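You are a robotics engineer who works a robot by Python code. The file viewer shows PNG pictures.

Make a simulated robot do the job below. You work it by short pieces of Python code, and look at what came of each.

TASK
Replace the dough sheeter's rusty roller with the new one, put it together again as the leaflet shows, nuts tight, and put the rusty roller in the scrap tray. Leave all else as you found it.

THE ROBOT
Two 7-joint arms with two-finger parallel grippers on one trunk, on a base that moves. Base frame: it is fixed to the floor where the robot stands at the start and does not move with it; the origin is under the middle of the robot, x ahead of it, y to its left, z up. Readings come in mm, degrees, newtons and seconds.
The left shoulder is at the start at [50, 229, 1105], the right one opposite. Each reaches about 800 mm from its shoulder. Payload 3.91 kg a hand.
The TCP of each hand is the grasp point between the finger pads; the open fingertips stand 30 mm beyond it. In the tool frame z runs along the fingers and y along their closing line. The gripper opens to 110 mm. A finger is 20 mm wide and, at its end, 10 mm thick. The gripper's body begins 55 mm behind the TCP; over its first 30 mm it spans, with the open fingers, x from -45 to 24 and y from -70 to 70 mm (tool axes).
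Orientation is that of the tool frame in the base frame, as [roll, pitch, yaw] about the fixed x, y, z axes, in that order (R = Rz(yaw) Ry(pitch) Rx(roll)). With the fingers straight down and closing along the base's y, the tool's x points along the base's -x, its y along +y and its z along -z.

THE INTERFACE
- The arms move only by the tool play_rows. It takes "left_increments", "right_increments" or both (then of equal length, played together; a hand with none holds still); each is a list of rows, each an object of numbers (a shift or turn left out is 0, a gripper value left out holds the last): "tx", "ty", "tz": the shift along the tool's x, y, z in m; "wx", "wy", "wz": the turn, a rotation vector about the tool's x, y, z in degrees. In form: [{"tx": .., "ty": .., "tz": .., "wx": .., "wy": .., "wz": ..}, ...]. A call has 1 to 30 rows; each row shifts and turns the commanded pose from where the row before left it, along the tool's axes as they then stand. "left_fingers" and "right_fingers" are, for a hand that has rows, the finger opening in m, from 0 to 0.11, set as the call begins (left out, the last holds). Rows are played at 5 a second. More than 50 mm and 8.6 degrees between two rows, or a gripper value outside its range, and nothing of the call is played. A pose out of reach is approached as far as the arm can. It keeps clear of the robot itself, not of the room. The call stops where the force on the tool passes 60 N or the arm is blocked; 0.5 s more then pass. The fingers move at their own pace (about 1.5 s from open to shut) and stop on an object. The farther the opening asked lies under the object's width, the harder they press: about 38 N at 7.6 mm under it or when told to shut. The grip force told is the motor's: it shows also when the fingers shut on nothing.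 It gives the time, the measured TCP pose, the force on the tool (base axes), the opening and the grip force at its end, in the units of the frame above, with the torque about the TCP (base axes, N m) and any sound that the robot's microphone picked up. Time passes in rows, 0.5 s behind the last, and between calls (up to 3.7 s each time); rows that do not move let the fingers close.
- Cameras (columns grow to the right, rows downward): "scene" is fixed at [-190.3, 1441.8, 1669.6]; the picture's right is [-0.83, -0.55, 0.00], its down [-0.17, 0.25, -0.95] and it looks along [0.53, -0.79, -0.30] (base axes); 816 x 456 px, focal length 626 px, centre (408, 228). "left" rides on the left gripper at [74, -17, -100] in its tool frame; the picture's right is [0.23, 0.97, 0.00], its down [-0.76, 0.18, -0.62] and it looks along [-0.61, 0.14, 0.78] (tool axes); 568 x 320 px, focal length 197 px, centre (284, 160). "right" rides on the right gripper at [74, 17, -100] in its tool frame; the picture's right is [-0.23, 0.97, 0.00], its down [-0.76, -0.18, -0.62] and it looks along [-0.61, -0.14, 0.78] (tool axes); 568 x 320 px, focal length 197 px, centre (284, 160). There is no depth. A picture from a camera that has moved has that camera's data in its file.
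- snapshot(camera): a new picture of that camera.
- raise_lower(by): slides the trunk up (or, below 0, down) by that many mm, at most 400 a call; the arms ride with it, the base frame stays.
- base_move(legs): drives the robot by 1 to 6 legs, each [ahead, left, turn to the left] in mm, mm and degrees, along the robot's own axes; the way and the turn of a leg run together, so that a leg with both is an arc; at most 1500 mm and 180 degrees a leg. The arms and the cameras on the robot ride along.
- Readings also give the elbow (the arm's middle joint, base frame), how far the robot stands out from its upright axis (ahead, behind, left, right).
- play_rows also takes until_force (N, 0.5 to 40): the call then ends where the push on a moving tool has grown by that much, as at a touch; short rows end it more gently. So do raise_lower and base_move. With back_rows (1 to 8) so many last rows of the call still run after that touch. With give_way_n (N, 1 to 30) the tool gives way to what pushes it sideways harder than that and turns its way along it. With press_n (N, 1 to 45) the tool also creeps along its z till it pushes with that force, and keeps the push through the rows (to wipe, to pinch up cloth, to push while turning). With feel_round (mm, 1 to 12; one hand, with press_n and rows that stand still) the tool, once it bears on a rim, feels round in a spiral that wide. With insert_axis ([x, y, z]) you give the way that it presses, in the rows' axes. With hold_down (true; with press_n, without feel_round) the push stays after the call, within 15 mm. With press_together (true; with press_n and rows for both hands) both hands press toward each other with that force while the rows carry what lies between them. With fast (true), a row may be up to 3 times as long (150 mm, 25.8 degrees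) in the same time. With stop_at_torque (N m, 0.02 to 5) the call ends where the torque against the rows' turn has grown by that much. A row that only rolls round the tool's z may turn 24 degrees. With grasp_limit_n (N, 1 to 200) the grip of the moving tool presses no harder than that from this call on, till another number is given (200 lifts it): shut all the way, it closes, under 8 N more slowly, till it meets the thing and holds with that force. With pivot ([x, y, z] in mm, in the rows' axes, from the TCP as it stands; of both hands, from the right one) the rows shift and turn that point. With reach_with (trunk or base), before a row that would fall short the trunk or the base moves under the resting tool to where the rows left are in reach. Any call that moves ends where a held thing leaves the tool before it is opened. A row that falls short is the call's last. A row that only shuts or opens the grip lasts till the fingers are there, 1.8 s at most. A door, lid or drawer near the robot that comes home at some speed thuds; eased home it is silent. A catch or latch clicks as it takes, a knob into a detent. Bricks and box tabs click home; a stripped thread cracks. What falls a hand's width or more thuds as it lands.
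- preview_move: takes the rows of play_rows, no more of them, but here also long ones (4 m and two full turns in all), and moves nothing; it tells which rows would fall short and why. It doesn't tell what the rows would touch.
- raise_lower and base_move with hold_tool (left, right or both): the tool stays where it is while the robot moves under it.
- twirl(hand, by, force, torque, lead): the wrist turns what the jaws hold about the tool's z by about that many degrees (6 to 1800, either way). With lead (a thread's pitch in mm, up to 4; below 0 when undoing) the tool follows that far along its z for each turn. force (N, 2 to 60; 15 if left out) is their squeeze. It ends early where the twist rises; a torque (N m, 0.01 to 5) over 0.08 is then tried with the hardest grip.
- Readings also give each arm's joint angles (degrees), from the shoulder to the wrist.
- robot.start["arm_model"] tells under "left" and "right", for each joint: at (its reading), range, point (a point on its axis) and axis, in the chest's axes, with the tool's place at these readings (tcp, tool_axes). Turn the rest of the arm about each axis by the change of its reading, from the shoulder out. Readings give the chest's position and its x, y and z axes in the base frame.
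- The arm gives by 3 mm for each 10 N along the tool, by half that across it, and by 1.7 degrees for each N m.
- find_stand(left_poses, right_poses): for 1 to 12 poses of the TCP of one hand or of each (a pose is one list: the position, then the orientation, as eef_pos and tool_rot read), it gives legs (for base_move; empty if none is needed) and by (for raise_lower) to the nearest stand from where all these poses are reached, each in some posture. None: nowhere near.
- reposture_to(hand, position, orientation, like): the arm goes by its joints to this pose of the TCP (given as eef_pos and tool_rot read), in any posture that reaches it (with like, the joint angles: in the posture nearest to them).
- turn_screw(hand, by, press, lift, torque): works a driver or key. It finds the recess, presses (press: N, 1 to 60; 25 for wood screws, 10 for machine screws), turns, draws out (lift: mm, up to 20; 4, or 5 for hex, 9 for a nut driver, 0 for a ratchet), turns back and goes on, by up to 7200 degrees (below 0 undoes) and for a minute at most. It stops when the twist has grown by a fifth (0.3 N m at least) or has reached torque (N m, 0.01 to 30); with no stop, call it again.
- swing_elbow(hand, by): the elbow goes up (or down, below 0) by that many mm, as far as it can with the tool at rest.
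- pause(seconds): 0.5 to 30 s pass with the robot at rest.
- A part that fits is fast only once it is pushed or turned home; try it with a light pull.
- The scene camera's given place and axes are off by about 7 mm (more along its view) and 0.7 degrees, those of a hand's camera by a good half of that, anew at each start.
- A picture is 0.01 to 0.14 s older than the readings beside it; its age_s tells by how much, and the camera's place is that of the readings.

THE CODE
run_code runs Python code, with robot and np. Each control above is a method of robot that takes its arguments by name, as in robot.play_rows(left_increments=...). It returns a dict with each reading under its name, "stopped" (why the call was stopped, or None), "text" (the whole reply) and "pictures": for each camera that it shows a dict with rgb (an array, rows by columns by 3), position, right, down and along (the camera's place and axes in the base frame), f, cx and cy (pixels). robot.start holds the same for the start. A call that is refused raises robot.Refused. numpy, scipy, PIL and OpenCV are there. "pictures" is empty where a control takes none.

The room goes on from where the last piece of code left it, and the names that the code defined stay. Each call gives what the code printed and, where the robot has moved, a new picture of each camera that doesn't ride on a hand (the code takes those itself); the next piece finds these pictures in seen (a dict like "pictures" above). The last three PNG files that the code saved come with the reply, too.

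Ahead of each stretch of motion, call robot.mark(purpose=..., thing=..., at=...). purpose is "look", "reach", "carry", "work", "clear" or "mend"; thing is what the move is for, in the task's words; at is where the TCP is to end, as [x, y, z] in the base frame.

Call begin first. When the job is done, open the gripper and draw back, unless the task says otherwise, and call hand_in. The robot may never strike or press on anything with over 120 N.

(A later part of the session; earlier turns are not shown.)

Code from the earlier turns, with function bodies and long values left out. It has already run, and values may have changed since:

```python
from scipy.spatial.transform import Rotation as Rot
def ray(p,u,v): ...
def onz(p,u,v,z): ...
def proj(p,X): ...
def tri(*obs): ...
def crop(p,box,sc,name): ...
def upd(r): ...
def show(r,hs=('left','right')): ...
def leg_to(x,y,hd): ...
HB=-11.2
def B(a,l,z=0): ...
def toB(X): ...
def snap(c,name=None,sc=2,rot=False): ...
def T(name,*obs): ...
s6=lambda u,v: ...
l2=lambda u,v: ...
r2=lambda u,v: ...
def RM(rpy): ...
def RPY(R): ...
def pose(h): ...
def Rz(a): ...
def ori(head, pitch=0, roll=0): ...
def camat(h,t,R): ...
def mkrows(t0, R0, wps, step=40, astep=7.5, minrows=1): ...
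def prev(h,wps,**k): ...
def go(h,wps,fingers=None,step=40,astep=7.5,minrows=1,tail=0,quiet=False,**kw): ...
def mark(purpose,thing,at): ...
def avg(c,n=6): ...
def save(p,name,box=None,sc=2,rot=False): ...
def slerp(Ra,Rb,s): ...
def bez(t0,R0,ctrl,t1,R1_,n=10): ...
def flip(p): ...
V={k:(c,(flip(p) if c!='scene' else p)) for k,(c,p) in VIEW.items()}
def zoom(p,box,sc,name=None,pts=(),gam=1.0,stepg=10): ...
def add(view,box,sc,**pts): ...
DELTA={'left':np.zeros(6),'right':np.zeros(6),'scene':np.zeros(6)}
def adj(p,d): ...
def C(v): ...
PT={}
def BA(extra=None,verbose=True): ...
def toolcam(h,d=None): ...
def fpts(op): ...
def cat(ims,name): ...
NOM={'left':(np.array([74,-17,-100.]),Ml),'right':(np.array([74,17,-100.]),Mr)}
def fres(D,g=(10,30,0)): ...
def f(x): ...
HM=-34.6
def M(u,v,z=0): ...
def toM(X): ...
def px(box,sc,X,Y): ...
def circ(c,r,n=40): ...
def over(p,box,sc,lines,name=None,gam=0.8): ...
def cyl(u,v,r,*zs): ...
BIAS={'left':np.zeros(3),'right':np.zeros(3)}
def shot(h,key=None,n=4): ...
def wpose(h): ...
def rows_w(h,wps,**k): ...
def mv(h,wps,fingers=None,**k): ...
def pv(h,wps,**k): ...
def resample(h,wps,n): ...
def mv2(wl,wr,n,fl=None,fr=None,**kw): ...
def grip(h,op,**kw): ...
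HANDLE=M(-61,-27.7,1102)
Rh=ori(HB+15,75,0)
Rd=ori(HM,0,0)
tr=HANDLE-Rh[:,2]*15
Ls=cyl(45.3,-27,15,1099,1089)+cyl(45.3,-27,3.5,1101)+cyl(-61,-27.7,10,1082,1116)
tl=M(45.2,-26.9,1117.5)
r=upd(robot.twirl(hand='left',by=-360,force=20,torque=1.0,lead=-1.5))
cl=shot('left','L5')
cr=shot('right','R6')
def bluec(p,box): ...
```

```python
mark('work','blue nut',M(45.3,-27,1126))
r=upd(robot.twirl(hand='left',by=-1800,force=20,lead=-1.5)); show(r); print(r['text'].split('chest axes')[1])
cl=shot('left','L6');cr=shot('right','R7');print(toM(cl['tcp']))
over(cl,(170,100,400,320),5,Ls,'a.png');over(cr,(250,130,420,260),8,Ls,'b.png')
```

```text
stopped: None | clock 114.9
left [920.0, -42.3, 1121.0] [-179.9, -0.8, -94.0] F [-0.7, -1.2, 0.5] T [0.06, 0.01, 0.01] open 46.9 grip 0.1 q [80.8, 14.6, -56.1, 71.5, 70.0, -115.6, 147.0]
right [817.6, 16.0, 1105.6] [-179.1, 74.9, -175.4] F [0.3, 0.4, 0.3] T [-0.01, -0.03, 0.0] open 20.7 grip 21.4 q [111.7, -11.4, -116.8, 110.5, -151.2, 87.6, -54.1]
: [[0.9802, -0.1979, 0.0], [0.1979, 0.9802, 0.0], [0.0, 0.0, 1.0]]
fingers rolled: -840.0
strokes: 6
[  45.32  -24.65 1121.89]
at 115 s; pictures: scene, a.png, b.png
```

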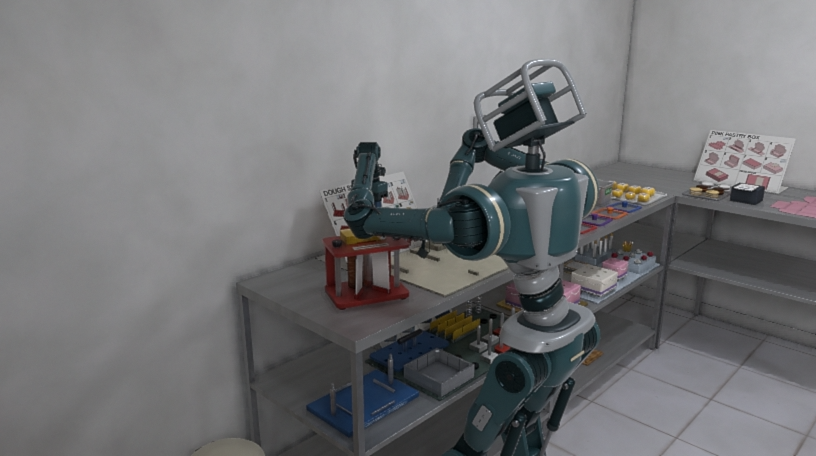

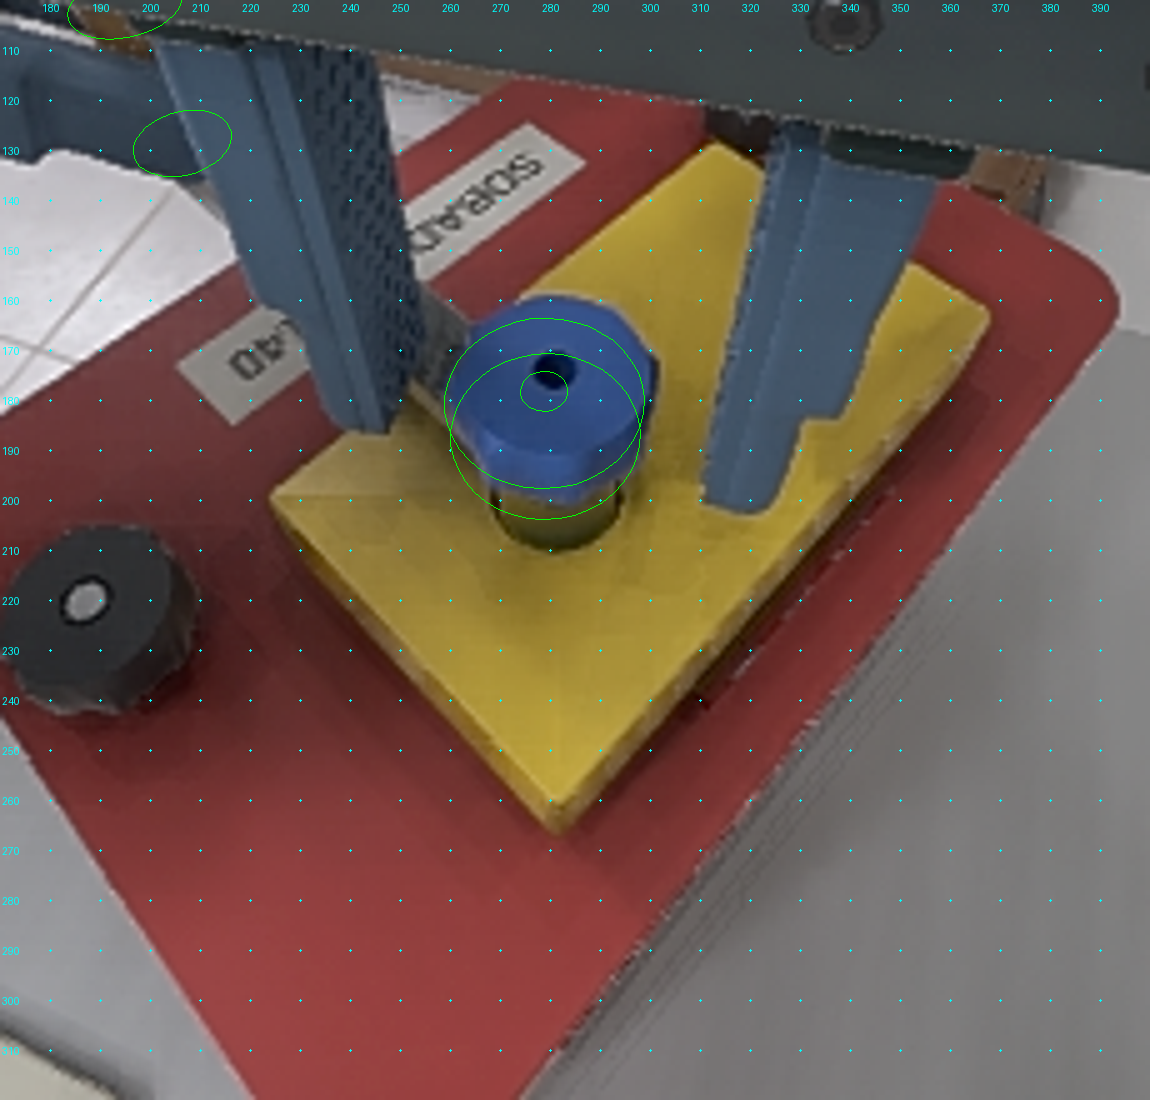

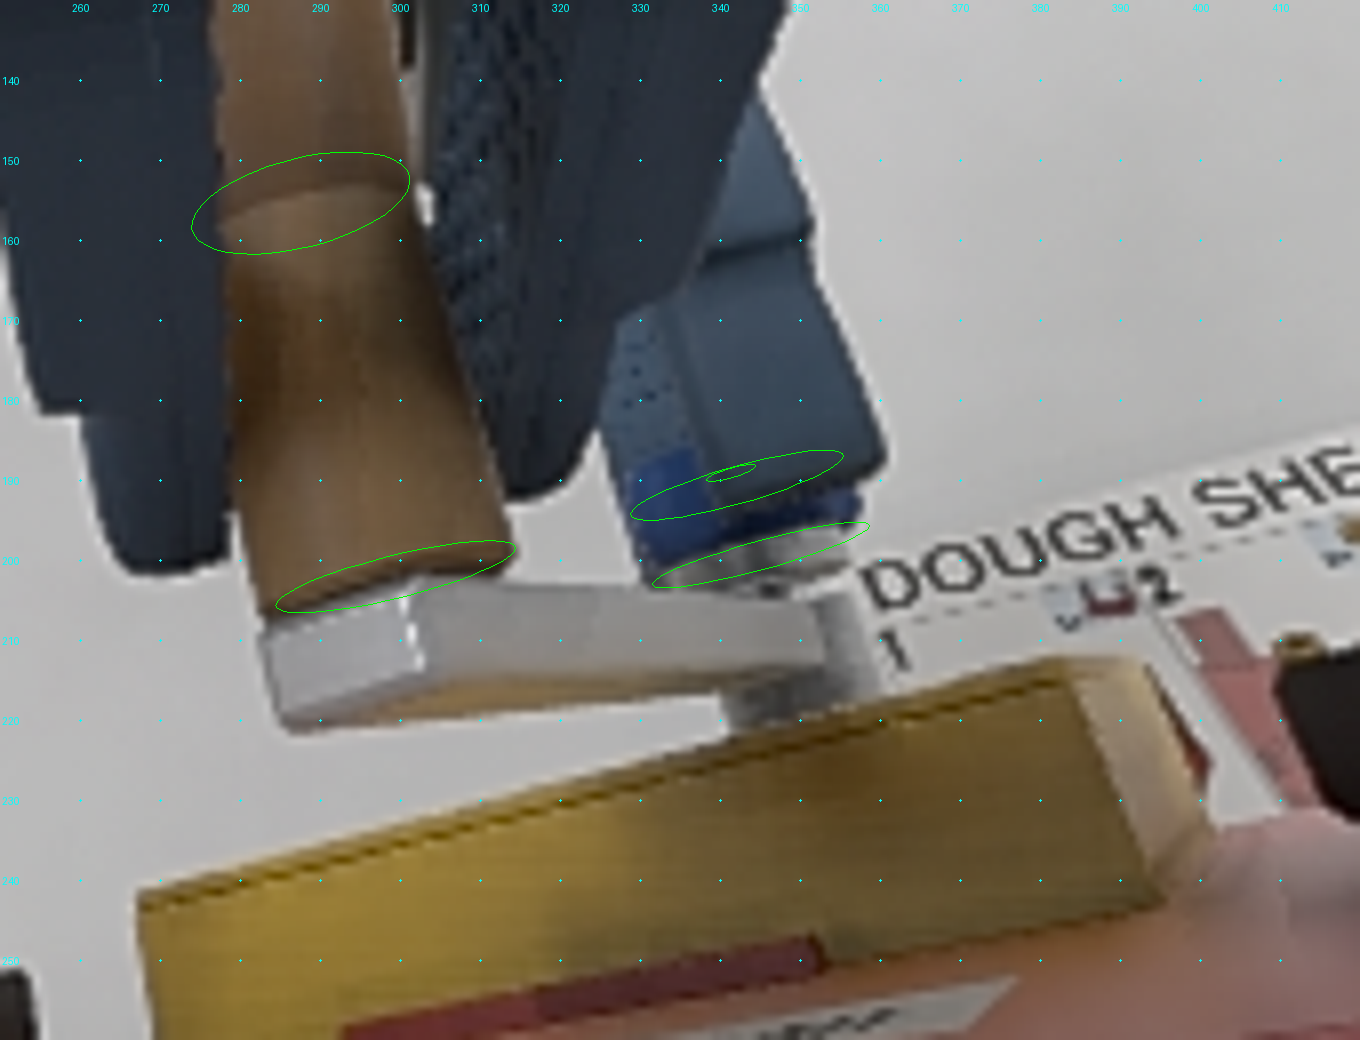

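```python
print(r['text']); print(cl['R'], toM(cl['tcp']))
print(toM(onz(cl,280.5,174,1106)))
```

```text
clock: 114.9
left_eef_pos: [920.0, -42.3, 1121.0]
left_tool_rot: [-179.9, -0.8, -94.0]
left_wrist_force: [-0.7, -1.2, 0.5]
left_mean force: [-0.26, -0.05, -0.03]
left_ft_torque: [0.06, 0.01, 0.01]
left_opening: 46.9
left_grip_force: 0.1
left_joint angles: [80.8, 14.6, -56.1, 71.5, 70.0, -115.6, 147.0]
left_elbow: [772.2, 188.4, 1185.2]
right_eef_pos: [817.6, 16.0, 1105.6]
right_tool_rot: [-179.1, 74.9, -175.4]
right_wrist_force: [0.3, 0.4, 0.3]
right_mean force: [-0.16, -0.06, -0.07]
right_ft_torque: [-0.01, -0.03, 0.0]
right_opening: 20.7
right_grip_force: 21.4
right_joint angles: [111.7, -11.4, -116.8, 110.5, -151.2, 87.6, -54.1]
right_elbow: [663.0, -237.5, 1325.6]
trunk travel left (down, up): [-441.0, 62.0]
robot x, y, heading: [367.4, -27.9, -11.5]
stands out: [602.0, 295.0, 365.0, 295.0]
chest position: [367.3, -28.3, 1223.1]
chest axes: [[0.9802, -0.1979, 0.0], [0.1979, 0.9802, 0.0], [0.0, 0.0, 1.0]]
fingers rolled: -840.0
strokes: 6
[[-0.07 -1.    0.  ]
 [-1.    0.07 -0.01]
 [ 0.01 -0.   -1.  ]] [  45.32  -24.65 1121.89]
[  45.92  -25.81 1106.  ]
at 115 s; pictures: none, as the robot has not moved
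```

```python
def roll_rows(h,deg,shift=(0,0,0),Rend=None):
    t,R=wpose(h); n=int(np.ceil(abs(deg)/23.5)); return [dict(wz=deg/n) for i in range(n)]
r=upd(robot.swing_elbow(hand='left',by=100)); show(r,('left',)); print(r['left_elbow'])
r=upd(robot.play_rows(left_increments=roll_rows('left',180))); show(r,('left',)); print(r['left_elbow'])
cl=shot('left','L7');print(toM(cl['tcp']),RPY(cl['R']))
over(cl,(170,100,400,320),5,cyl(45.3,-27,15,1104,1094)+cyl(45.3,-27,3.5,1106),'a.png')
```

```text
stopped: None | clock 116.5
left [920.2, -41.9, 1120.8] [-179.8, -0.7, -94.0] F [0.9, -0.3, -0.6] T [0.01, -0.01, -0.02] open 46.9 grip 0.0 q [102.9, 20.1, -94.0, 71.3, 101.5, -93.7, 148.6]
[764.8, 215.2, 1284.6]
stopped: None | clock 118.8
left [920.0, -42.3, 1121.4] [-180.0, 0.5, 85.9] F [-0.3, -0.7, -0.6] T [0.02, -0.01, 0.0] open 46.9 grip 0.0 q [99.2, 20.0, -87.5, 71.0, 96.7, -97.7, -30.9]
[766.7, 215.1, 1266.2]
[  45.93  -26.34 1122.83] [-179.97    0.64   86.04]
at 119 s; pictures: scene, a.png
```

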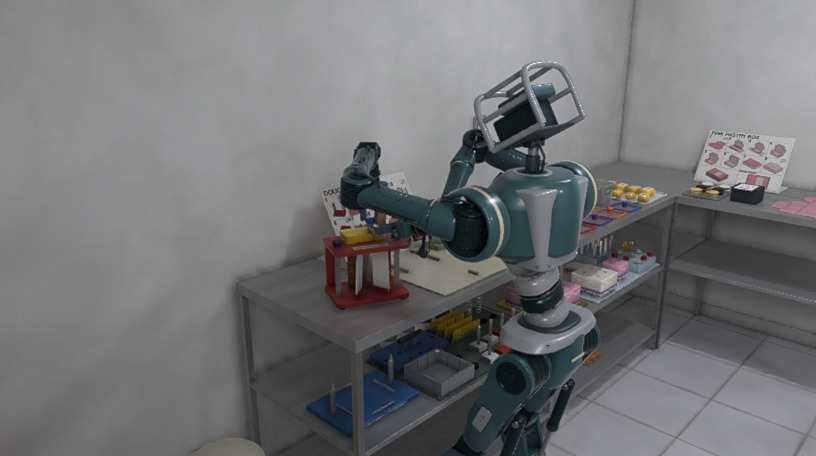

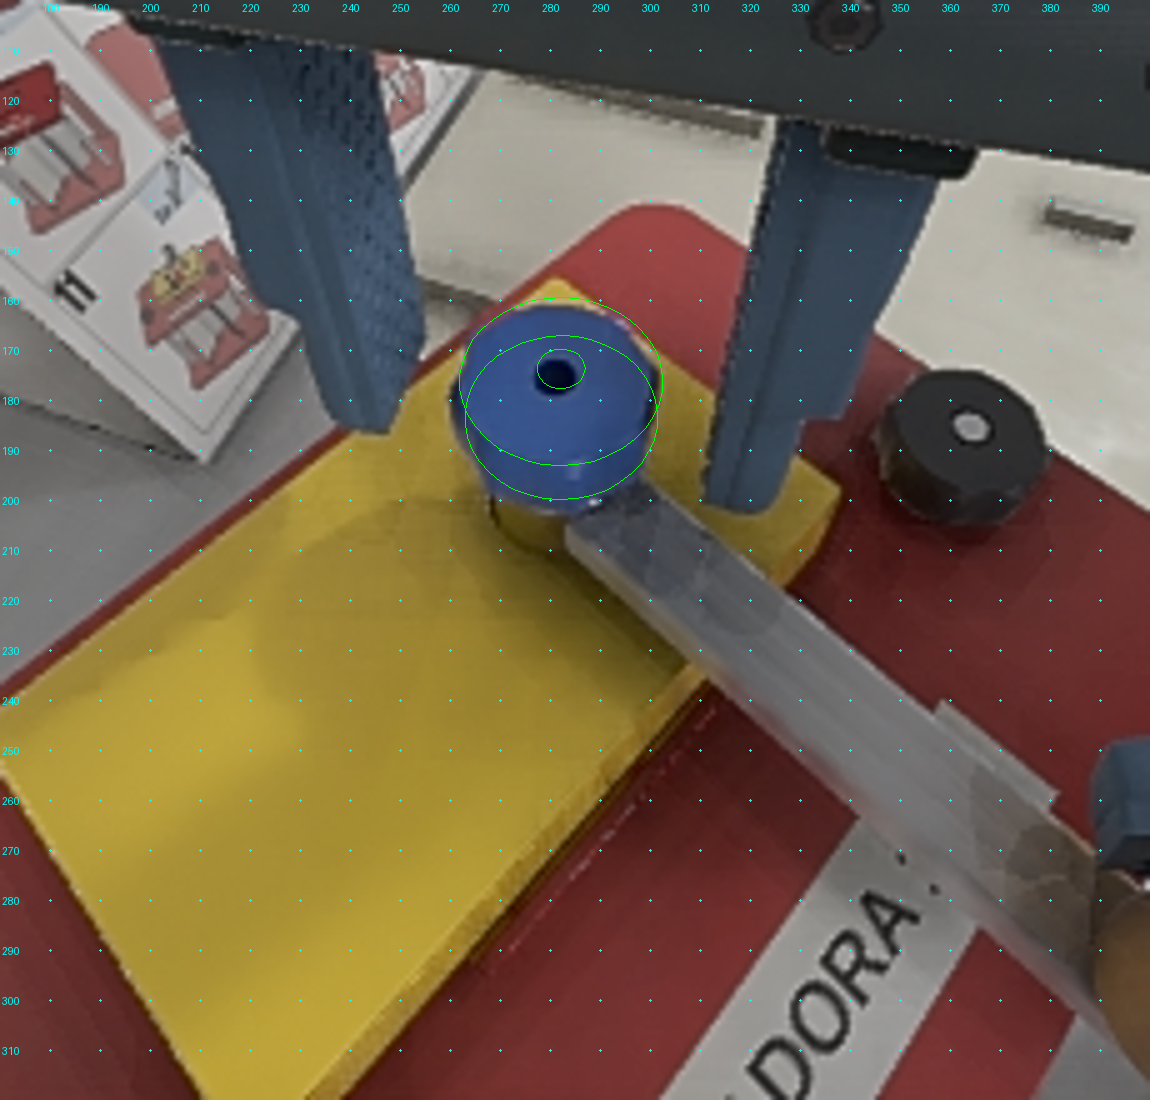

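```python
def head(R): return float(np.degrees(np.arctan2(-R[1,0],-R[0,0])))
r=mv('left',[(M(45.5,-26.6,1122.3),ori(head(cl['R'])))])
r=upd(robot.twirl(hand='left',by=-1800,force=20,lead=-1.5)); show(r); print(r['text'].split('chest axes')[1], r['left_elbow'])
cl=shot('left','L8');cr=shot('right','R8');print(toM(cl['tcp']))
over(cl,(170,100,400,320),5,Ls,'a.png');over(cr,(250,130,420,260),8,Ls,'b.png')
```

```text
stopped: None | clock 119.4
left [918.9, -43.7, 1121.2] [179.7, 0.4, 86.0] F [-1.0, -0.2, 0.1] T [0.02, 0.0, -0.03] open 46.9 grip 0.0 q [99.2, 20.2, -87.6, 71.6, 96.3, -97.5, -30.5]
  err [-0.6  -1.43  0.33] [-0.42 -0.27 -0.04]
stopped: it has come off its thread and is still held | clock 140.5
left [919.8, -43.4, 1127.1] [-180.0, 0.0, -93.8] F [0.4, 0.0, -0.5] T [0.03, -0.05, -0.01] open 30.0 grip 18.1 q [92.9, 18.7, -75.3, 70.7, 87.3, -105.6, 149.6]
right [817.7, 16.0, 1105.6] [-179.3, 74.8, -175.6] F [-0.8, -0.3, 0.7] T [0.0, 0.01, 0.0] open 20.7 grip 21.5 q [112.2, -10.9, -116.0, 110.8, -150.7, 87.5, -54.8]
: [[0.9802, -0.1979, -0.0001], [0.1979, 0.9802, 0.0], [0.0001, 0.0, 1.0]]
fingers rolled: -360.0
strokes: 3
stopped: it has come off its thread and is still held [771.6, 208.2, 1239.2]
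[  44.48  -25.95 1127.86]
at 141 s; pictures: scene, a.png, b.png
```

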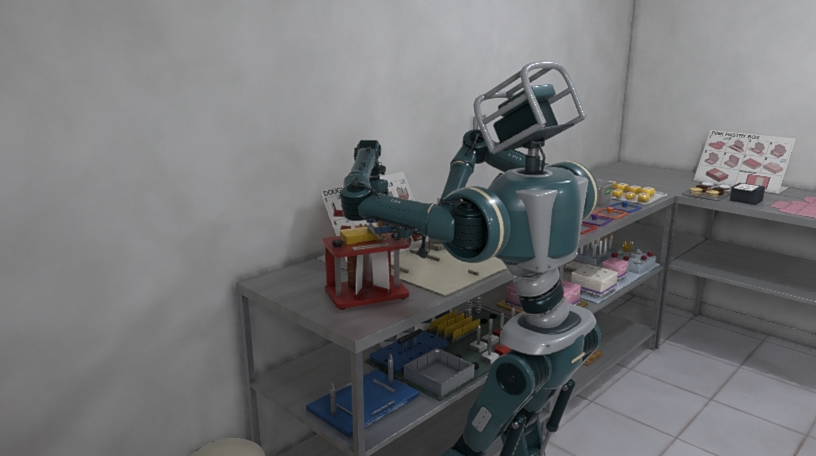

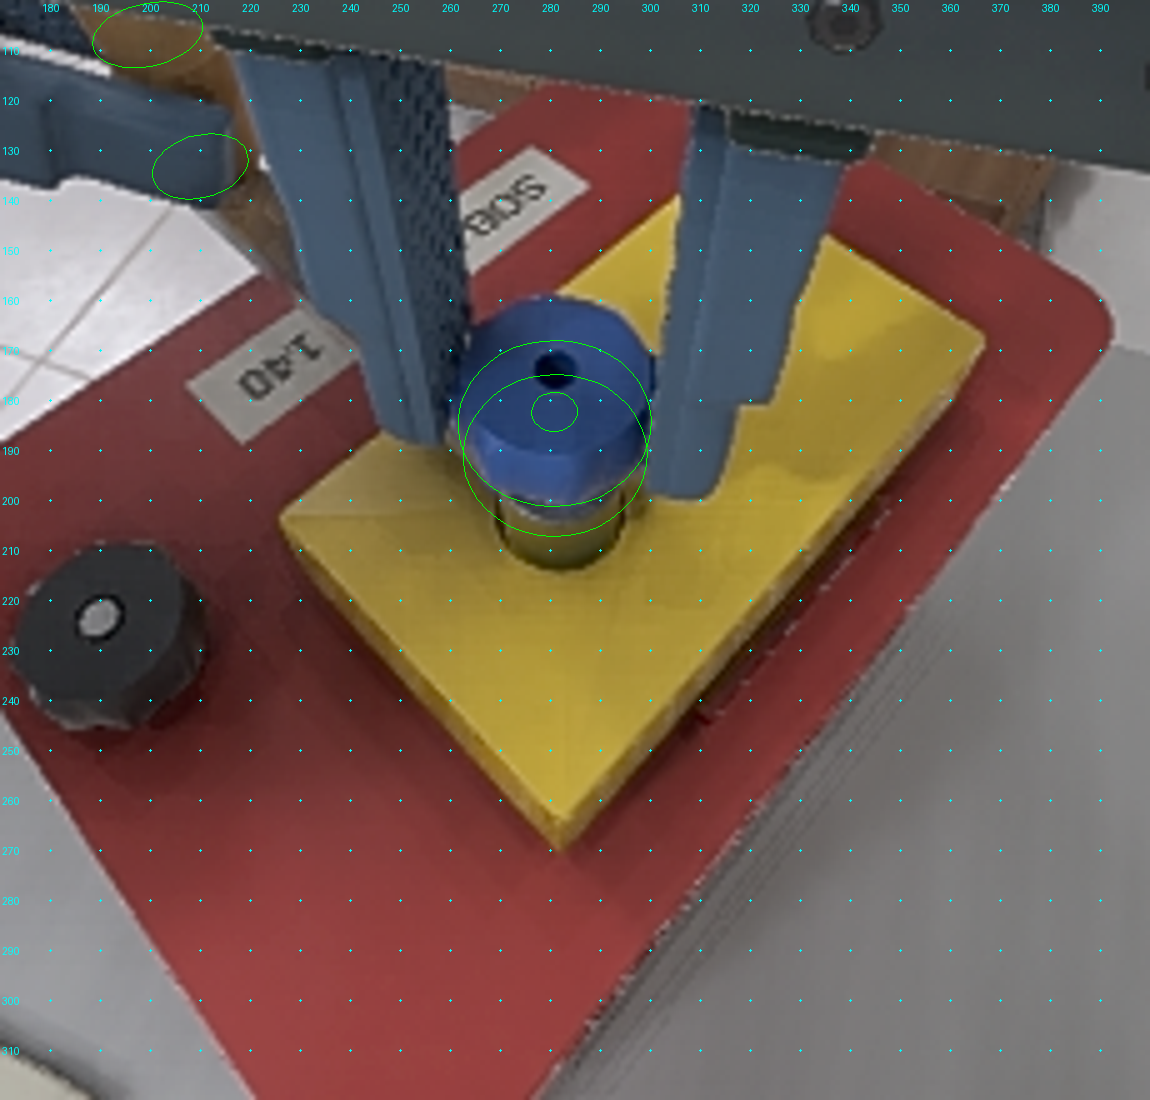

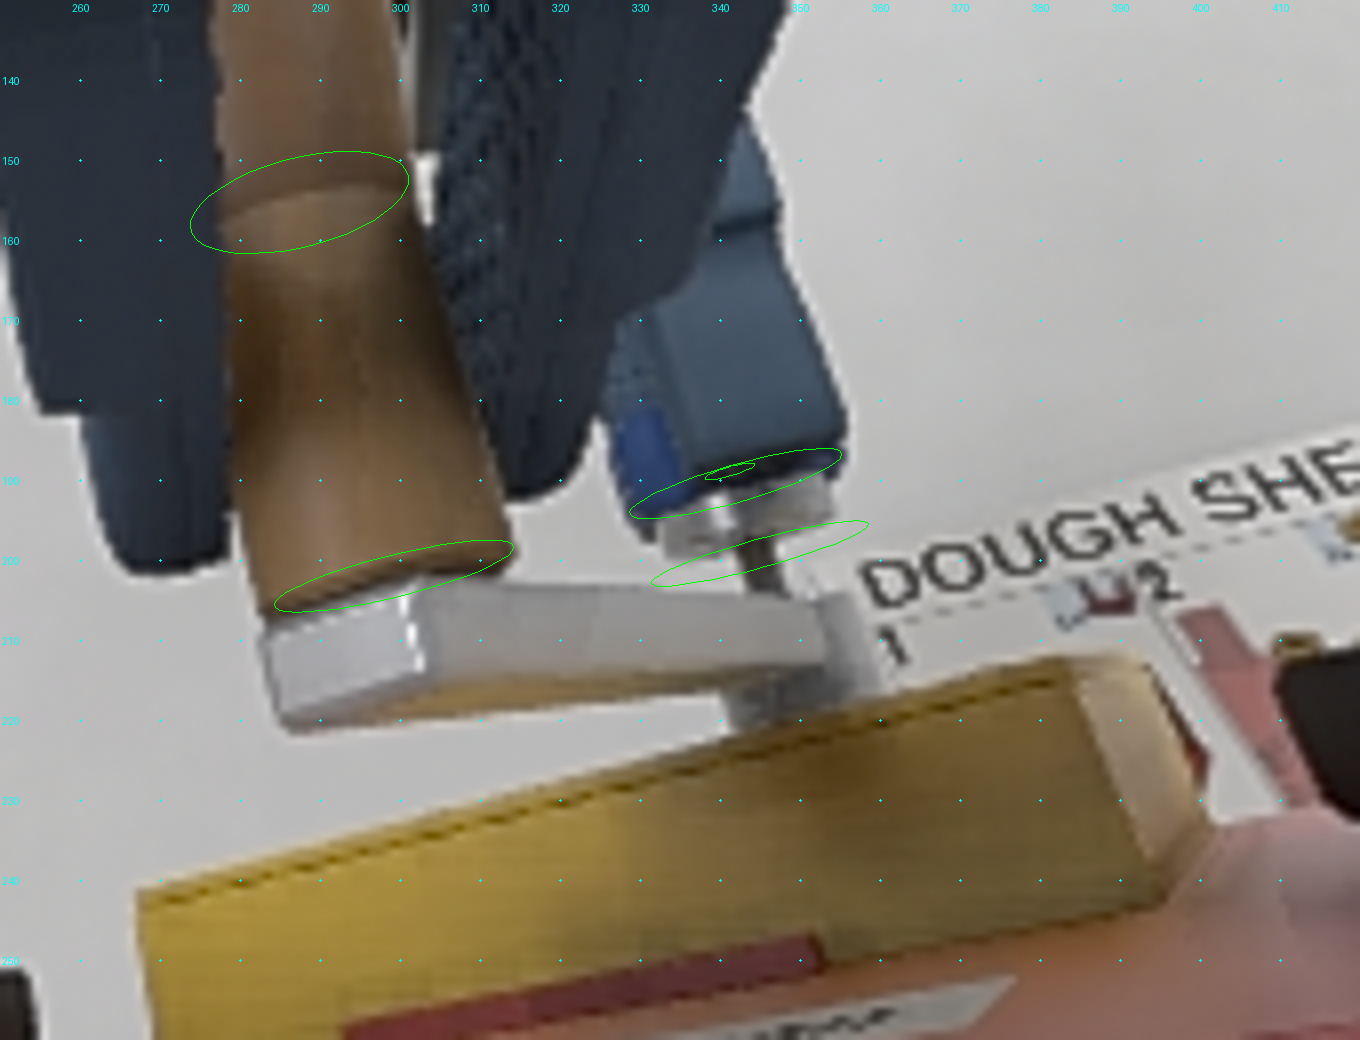

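```python
zoom(C('L2b'),(450,255,495,300),14,'a.png',gam=1.2);zoom(C('L1'),(460,252,500,295),14,'b.png',gam=1.2);zoom(C('R1'),(292,208,325,245),16,'c.png',gam=1.2)
for n,o in dict(far=[(C('L2b'),*px((370,80),6,587,1115)),(C('L1'),*px((400,40),5,388,1112)),(C('R1'),*px((10,120),5,1484,494))],near=[(C('L2b'),*px((370,80),6,677,1255)),(C('L1'),*px((400,40),5,422,1225)),(C('R1'),*px((10,120),5,1506,572))]).items():
    X,e=tri(*o);print(n,X,toB(X),e)
print('mat',toB(PT['mat']),'hole',toB(PT['hole']),'table corner',toB(onz(C('L1'),*px((195,105),6,42,817),864)))
print([toB(M(u,v)).round() for u,v in[(-62,116),(-62,-117),(99,116),(99,-117)]])
```

```text
far [ 725.9 -338.2  879.4] [ 777.77 -190.76  879.4 ] [1.3, 1.5, 1.7]
near [ 687.6 -329.9  878.1] [ 738.58 -190.06  878.1 ] [1.8, 0.9, 0.8]
mat [711.85   8.24 867.55] hole [1027.38 -402.62  889.1 ] table corner [690.03 394.89 864.  ]
[array([870., 308.,   0.]), array([777.,  94.,   0.]), array([1017.,  244.,    0.]), array([925.,  30.,   0.])]
at 141 s; pictures: a.png, b.png, c.png
```

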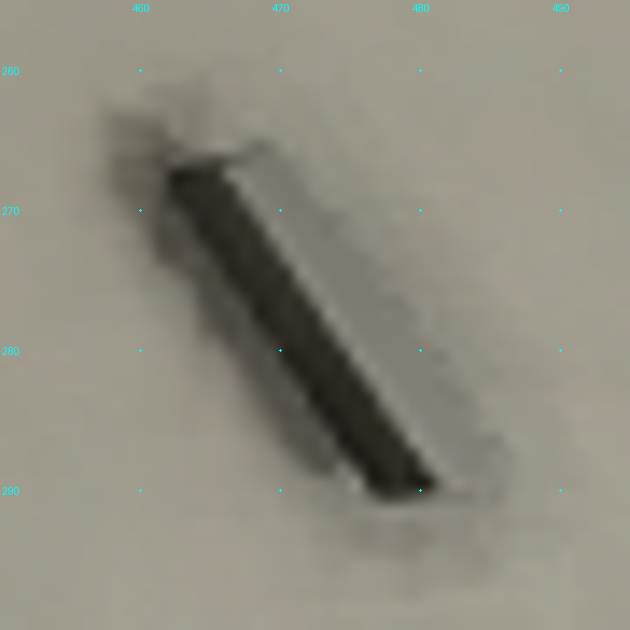

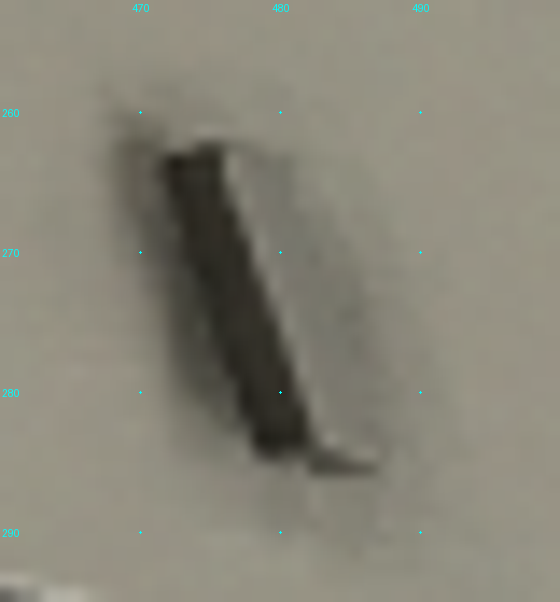

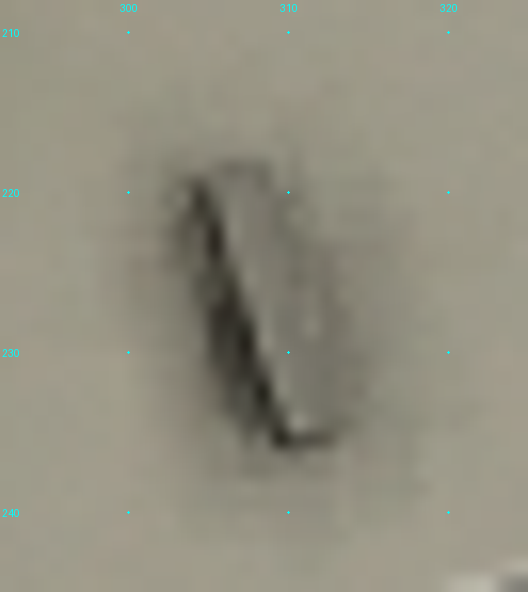

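```python
def curve(pts,rad=40):
    pts=[np.array(p,float) for p in pts]; out=[pts[0]]
    for a,b,c in zip(pts,pts[1:],pts[2:]):
        ra=min(rad,np.linalg.norm(b-a)*.5); rc=min(rad,np.linalg.norm(c-b)*.5)
        p=b+(a-b)/np.linalg.norm(a-b)*ra; q=b+(c-b)/np.linalg.norm(c-b)*rc
        out+=[(1-s)**2*p+2*s*(1-s)*b+s*s*q for s in np.linspace(0,1,9)]
    out.append(pts[-1]); return np.array(out)
def path(h,pts,R1_=None,n=None,rad=40,r0=0.,r1=1.,step=42,start=None):
    t0,R0=start if start else wpose(h); R1_=R0 if R1_ is None else R1_
    c=curve([t0]+list(pts),rad); cs=np.r_[0,np.cumsum(np.linalg.norm(np.diff(c,axis=0),axis=1))]
    ang=np.degrees(np.linalg.norm(Rot.from_matrix(R0.T@R1_).as_rotvec()))
    if n is None: n=int(max(2,np.ceil(cs[-1]/step)+1,np.ceil(ang/(r1-r0)/8.3)))
    w=np.ones(n); 
    if n>3: w[0]=w[-1]=.55
    ss=np.cumsum(w)/w.sum()
    return [(np.array([np.interp(s*cs[-1],cs,c[:,k]) for k in range(3)]),slerp(R0,R1_,float(np.clip(((i+1)/n-r0)/(r1-r0),0,1)))) for i,s in enumerate(ss)]
def run(h,w,fingers=None,**k): return mv(h,w,fingers=fingers,step=49.5,astep=8.5,**k)
def run2(wl,wr,fl=None,fr=None,**kw):
    a=rows_w('left',wl,step=49.5,astep=8.5);b=rows_w('right',wr,step=49.5,astep=8.5);n=max(len(a),len(b))
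    a+=[dict(tx=0.)]*(n-len(a));b+=[dict(tx=0.)]*(n-len(b))
    d={}
    if fl is not None:d['left_fingers']=fl/1000
    if fr is not None:d['right_fingers']=fr/1000
    while a:
        r=upd(robot.play_rows(left_increments=a[:30],right_increments=b[:30],**d,**kw)); a=a[30:];b=b[30:]
        if r['stopped']:break
    show(r); return r
def up(dz): return np.array([0,0,dz])
tl,Rl=wpose('left'); trr,Rr=wpose('right')
REC={'blue_off':(tl.copy(),Rl.copy())}
mark('carry','blue nut',tl+up(28))
r=run2([(tl+up(s),Rl) for s in(4,10,18,28)],[(trr,Rr)]*4,fr=50)
cr=shot('right','R9');cl=shot('left')
over(cr,(250,130,420,260),8,Ls,'b.png')
PARK={'blue':B(735,345),'nutL':B(735,285),'nutR':B(735,225)}
wl=path('left',[M(45,0,1175),M(10,130,1170),PARK['blue']+up(1080),PARK['blue']+up(912)],Rd,rad=70)
print(len(wl)); pv('left',wl,step=49.5,astep=8.5)
trr,Rr=wpose('right')
wr=path('right',[trr-Rr[:,2]*60+up(15),M(-120,-60,1215),M(-30,-32,1215),M(-4,-27.5,1185)],Rd,rad=50,n=len(wl),r0=0.1)
pv('right',wr,step=49.5,astep=8.5)
for a,b in zip(wl,wr): print(toM(a[0]).round(),toM(b[0]).round(),round(np.degrees(np.arccos(-b[1][2,2]))))
```

```text
stopped: None | clock 142.2
left [919.3, -43.1, 1155.4] [180.0, 0.1, -93.9] F [0.3, -0.1, 0.1] T [-0.03, 0.0, 0.0] open 29.7 grip 36.1 q [98.5, 18.4, -79.6, 68.7, 92.8, -105.0, 149.0]
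right [817.7, 15.9, 1105.6] [-179.3, 74.8, -175.6] F [0.2, -0.4, 1.5] T [0.03, 0.02, -0.02] open 49.7 grip 0.1 q [112.1, -10.9, -116.1, 110.7, -150.8, 87.5, -54.7]
15
15 rows: every row is in reach
15 rows: right hand would fall short: row 11, 12, 13, 14, 15 (row 11: the arm would meet the other arm; short by 9.0 mm and 3.0 degrees; no clear posture reaches the last pose from here; it does with the base 100.0 mm ahead and 0.0 to the left; with reach_with the robot looks for a place from which the rows are in reach)
[  45.   -9. 1168.] [ -80.  -42. 1110.] 75
[  37.   27. 1173.] [ -92.  -52. 1119.] 72
[  28.   63. 1173.] [-104.  -61. 1129.] 67
[  13.   97. 1169.] [-113.  -66. 1143.] 61
[ -15.  118. 1159.] [-118.  -68. 1160.] 56
[ -49.  120. 1145.] [-119.  -66. 1178.] 50
[ -83.  115. 1130.] [-116.  -62. 1195.] 45
[-117.  110. 1116.] [-105.  -57. 1207.] 39
[-151.  104. 1100.] [ -90.  -51. 1214.] 34
[-179.  100. 1076.] [ -73.  -45. 1215.] 28
[-196.   97. 1044.] [ -56.  -40. 1214.] 23
[-200.   97. 1007.] [ -39.  -35. 1211.] 17
[-200.   97.  970.] [ -23.  -31. 1205.] 11
[-200.   97.  932.] [ -10.  -29. 1192.] 6
[-200.   97.  912.] [  -4.  -28. 1185.] 0
at 142 s; pictures: scene, b.png
```

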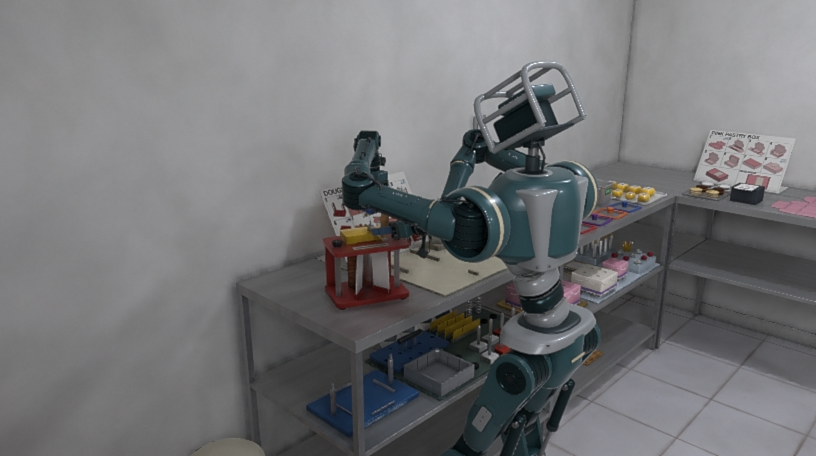

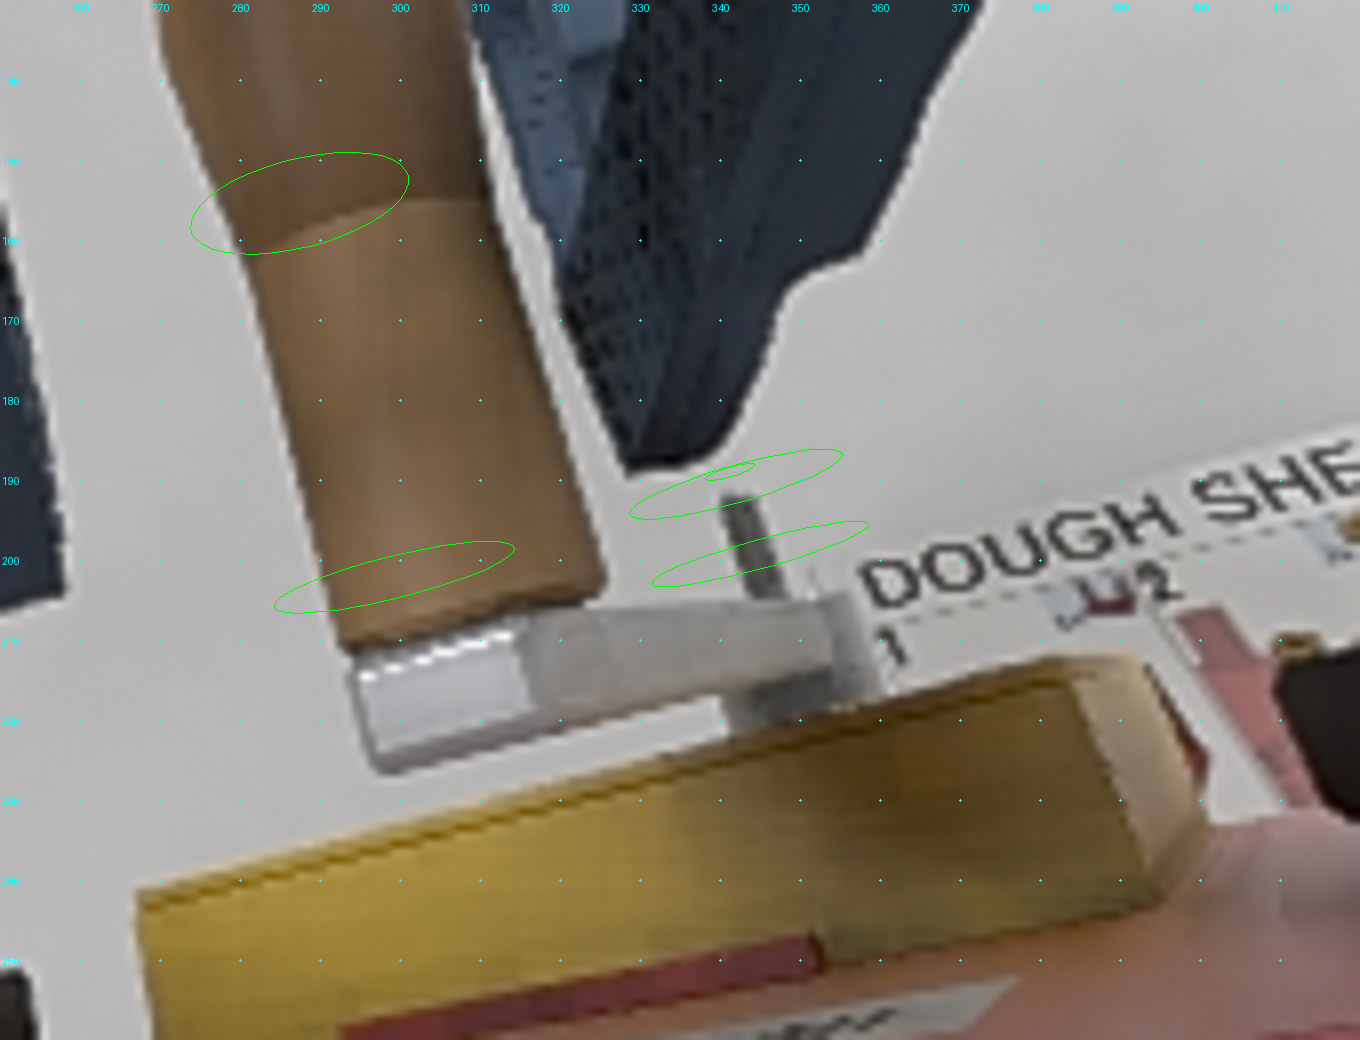

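```python
wl=path('left',[M(45,0,1175),M(10,170,1160),PARK['blue']+up(1060),PARK['blue']+up(912)],Rd,rad=80)
wr=path('right',[trr-Rr[:,2]*60+up(12),M(-130,-110,1160)],slerp(Rr,Rd,.3),rad=40,n=len(wl),r0=0.4)
mark('carry','blue nut',PARK['blue']+up(899))
r=run2(wl,wr)
cl=shot('left'); print(toB(cl['tcp']),r['left_elbow'])
def touch(h,dz,f=3,R=None,xy=None,step=2.5,**k):
    t,R0=wpose(h); t1=t+up(-dz)
    if xy is not None: t1[:2]=xy[:2]
    return mv(h,[(t1,R0 if R is None else R)],step=step,until_force=f,**k)
r=touch('left',22,3)
cl=shot('left','Lp1'); print(toB(cl['tcp'])); zoom(cl,(170,100,400,320),4,'a.png')
```

```text
stopped: None | clock 145.7
left [786.8, 195.8, 910.9] [180.0, -0.1, 145.6] F [0.1, 0.3, 0.1] T [0.02, -0.01, -0.01] open 29.7 grip 37.1 q [71.3, 69.9, -92.6, 118.4, 74.4, -75.6, 27.7]
right [729.8, -13.9, 1160.4] [171.1, 52.4, 165.6] F [-0.6, 0.3, -1.3] T [-0.01, -0.01, -0.03] open 49.7 grip 0.0 q [114.0, -2.4, -92.9, 121.2, -119.1, 97.6, -57.4]
[735.98 341.93 912.63] [635.6, 444.4, 1183.7]
stopped: stopped in row 8 (left hand): the force on the tool changed by as much as was asked; the commanded pose now lies on the row's line, as far along as the tool got | clock 147.8
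left [786.6, 195.2, 897.6] [180.0, -0.1, 145.6] F [0.1, 0.3, 0.8] T [0.01, -0.01, -0.03] open 29.7 grip 36.2 q [69.3, 69.0, -93.3, 117.1, 72.6, -73.7, 27.8]
  err [-0.2 -0.6  8.7] [0. 0. 0.]
[735.15 343.2  896.32]
at 148 s; pictures: scene, a.png
```

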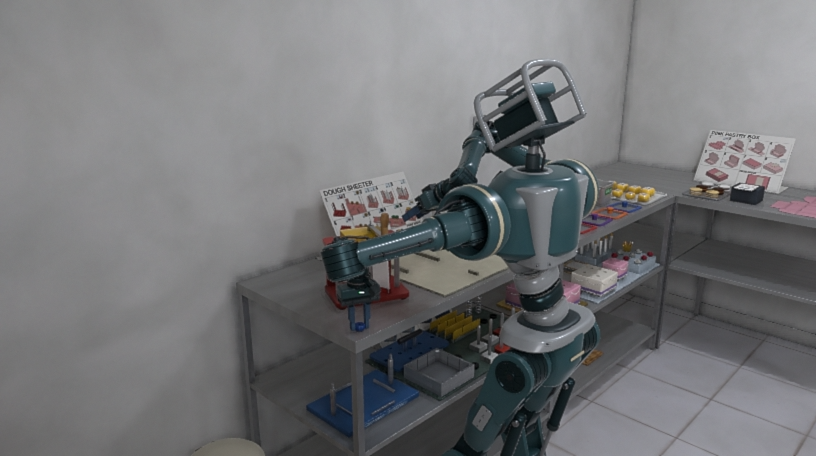

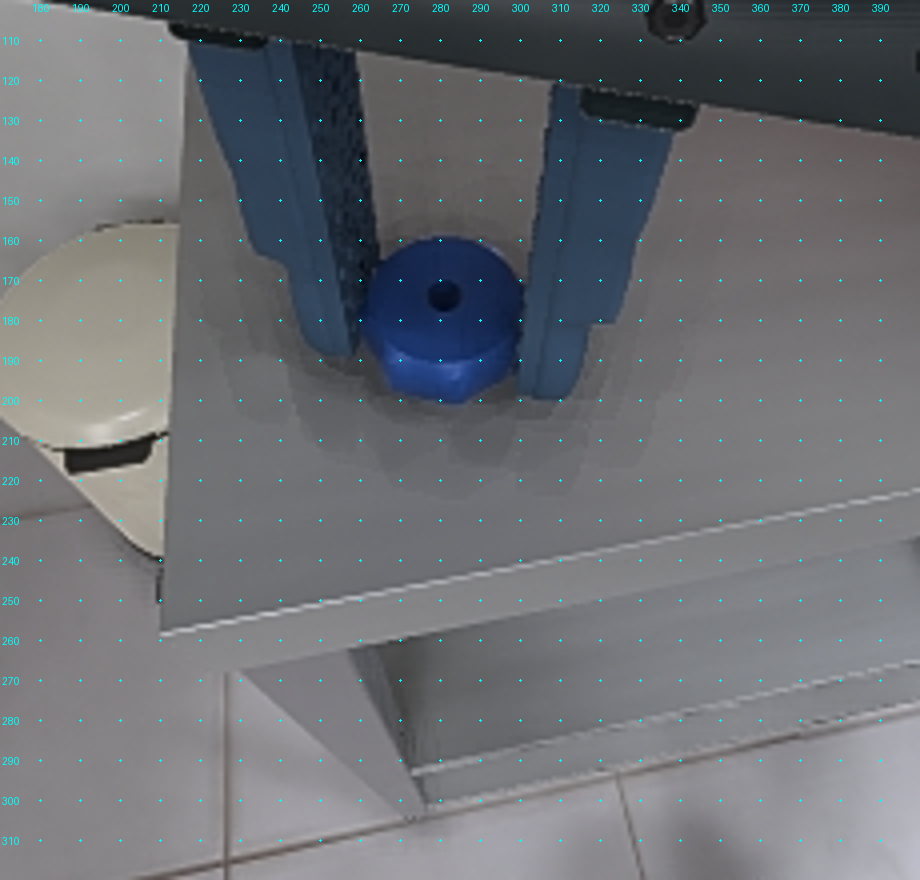

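```python
REC['blue_park']=wpose('left')
mark('clear','blue nut',wpose('left')[0]+up(40))
r=grip('left',46)
Rc=ori(HM-90)
tl,_=wpose('left'); shot('right')
wl=path('left',[tl+up(170),M(-60,230,1150),M(40,215,1165)],Rc,rad=80,r0=0.15)
wr=path('right',[M(-110,-75,1215),M(-30,-35,1215),M(-4,-30,1175)],ori(HM+4),rad=50,n=len(wl))
pv('left',wl,step=49.5,astep=8.5);pv('right',wr,step=49.5,astep=8.5)
```

```text
stopped: None | clock 148.3
left [786.7, 195.2, 897.6] [180.0, -0.1, 145.6] F [-0.3, -0.8, -1.0] T [-0.02, -0.03, 0.0] open 45.6 grip 0.2 q [69.3, 69.0, -93.3, 117.1, 72.6, -73.7, 27.8]
13 rows: every row is in reach
13 rows: every row is in reach
at 148 s; pictures: scene
```

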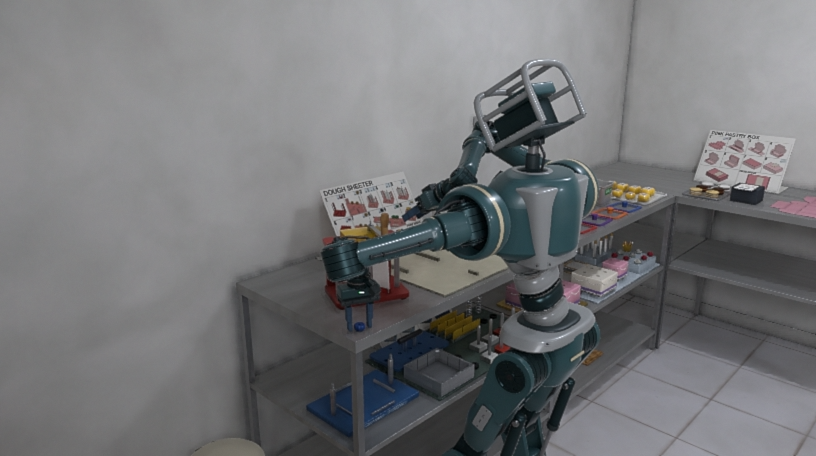

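```python
mark('reach','crank',wr[-1][0])
r=run2(wl,wr,fr=40)
cl=shot('left','L9');cr=shot('right','R10');print(toM(cl['tcp']),toM(cr['tcp']),r['right_elbow'],r['left_elbow'])
def crank_lines(ang,dz=0):
    c=np.array([45.3,-27]); d=np.array([-np.cos(np.radians(ang)),-np.sin(np.radians(ang))]); n=np.array([-d[1],d[0]])
    L=[[M(*(c+n*8*s),z+dz),M(*(c+d*113+n*8*s),z+dz)] for s in(1,-1) for z in(1073.5,1081.5)]
    return L+cyl(*c,10,1081.5+dz)+cyl(*(c+d*106.3),10,1082+dz,1116+dz)+cyl(*c,2.8,1097)
over(cr,(170,100,400,320),5,crank_lines(4),'a.png');over(cl,(170,100,420,280),6,crank_lines(4),'b.png')
```

```text
stopped: None | clock 151.4
left [1050.2, 158.5, 1165.7] [179.8, 0.0, 55.2] F [0.3, -0.7, -0.6] T [0.01, 0.05, -0.02] open 45.6 grip 0.0 q [100.9, 21.4, -81.6, 26.4, 83.6, -104.5, -108.4]
right [877.5, -18.3, 1173.7] [179.9, -0.2, 149.2] F [-1.3, 0.2, -0.4] T [-0.01, -0.02, 0.0] open 39.5 grip 0.0 q [103.2, -13.8, -80.9, 45.2, -84.6, 103.1, -100.0]
[  36.44  214.68 1166.02] [  -3.01  -30.47 1175.56] [671.8, -226.8, 1292.8] [764.6, 221.1, 1284.0]
at 151 s; pictures: scene, a.png, b.png
```

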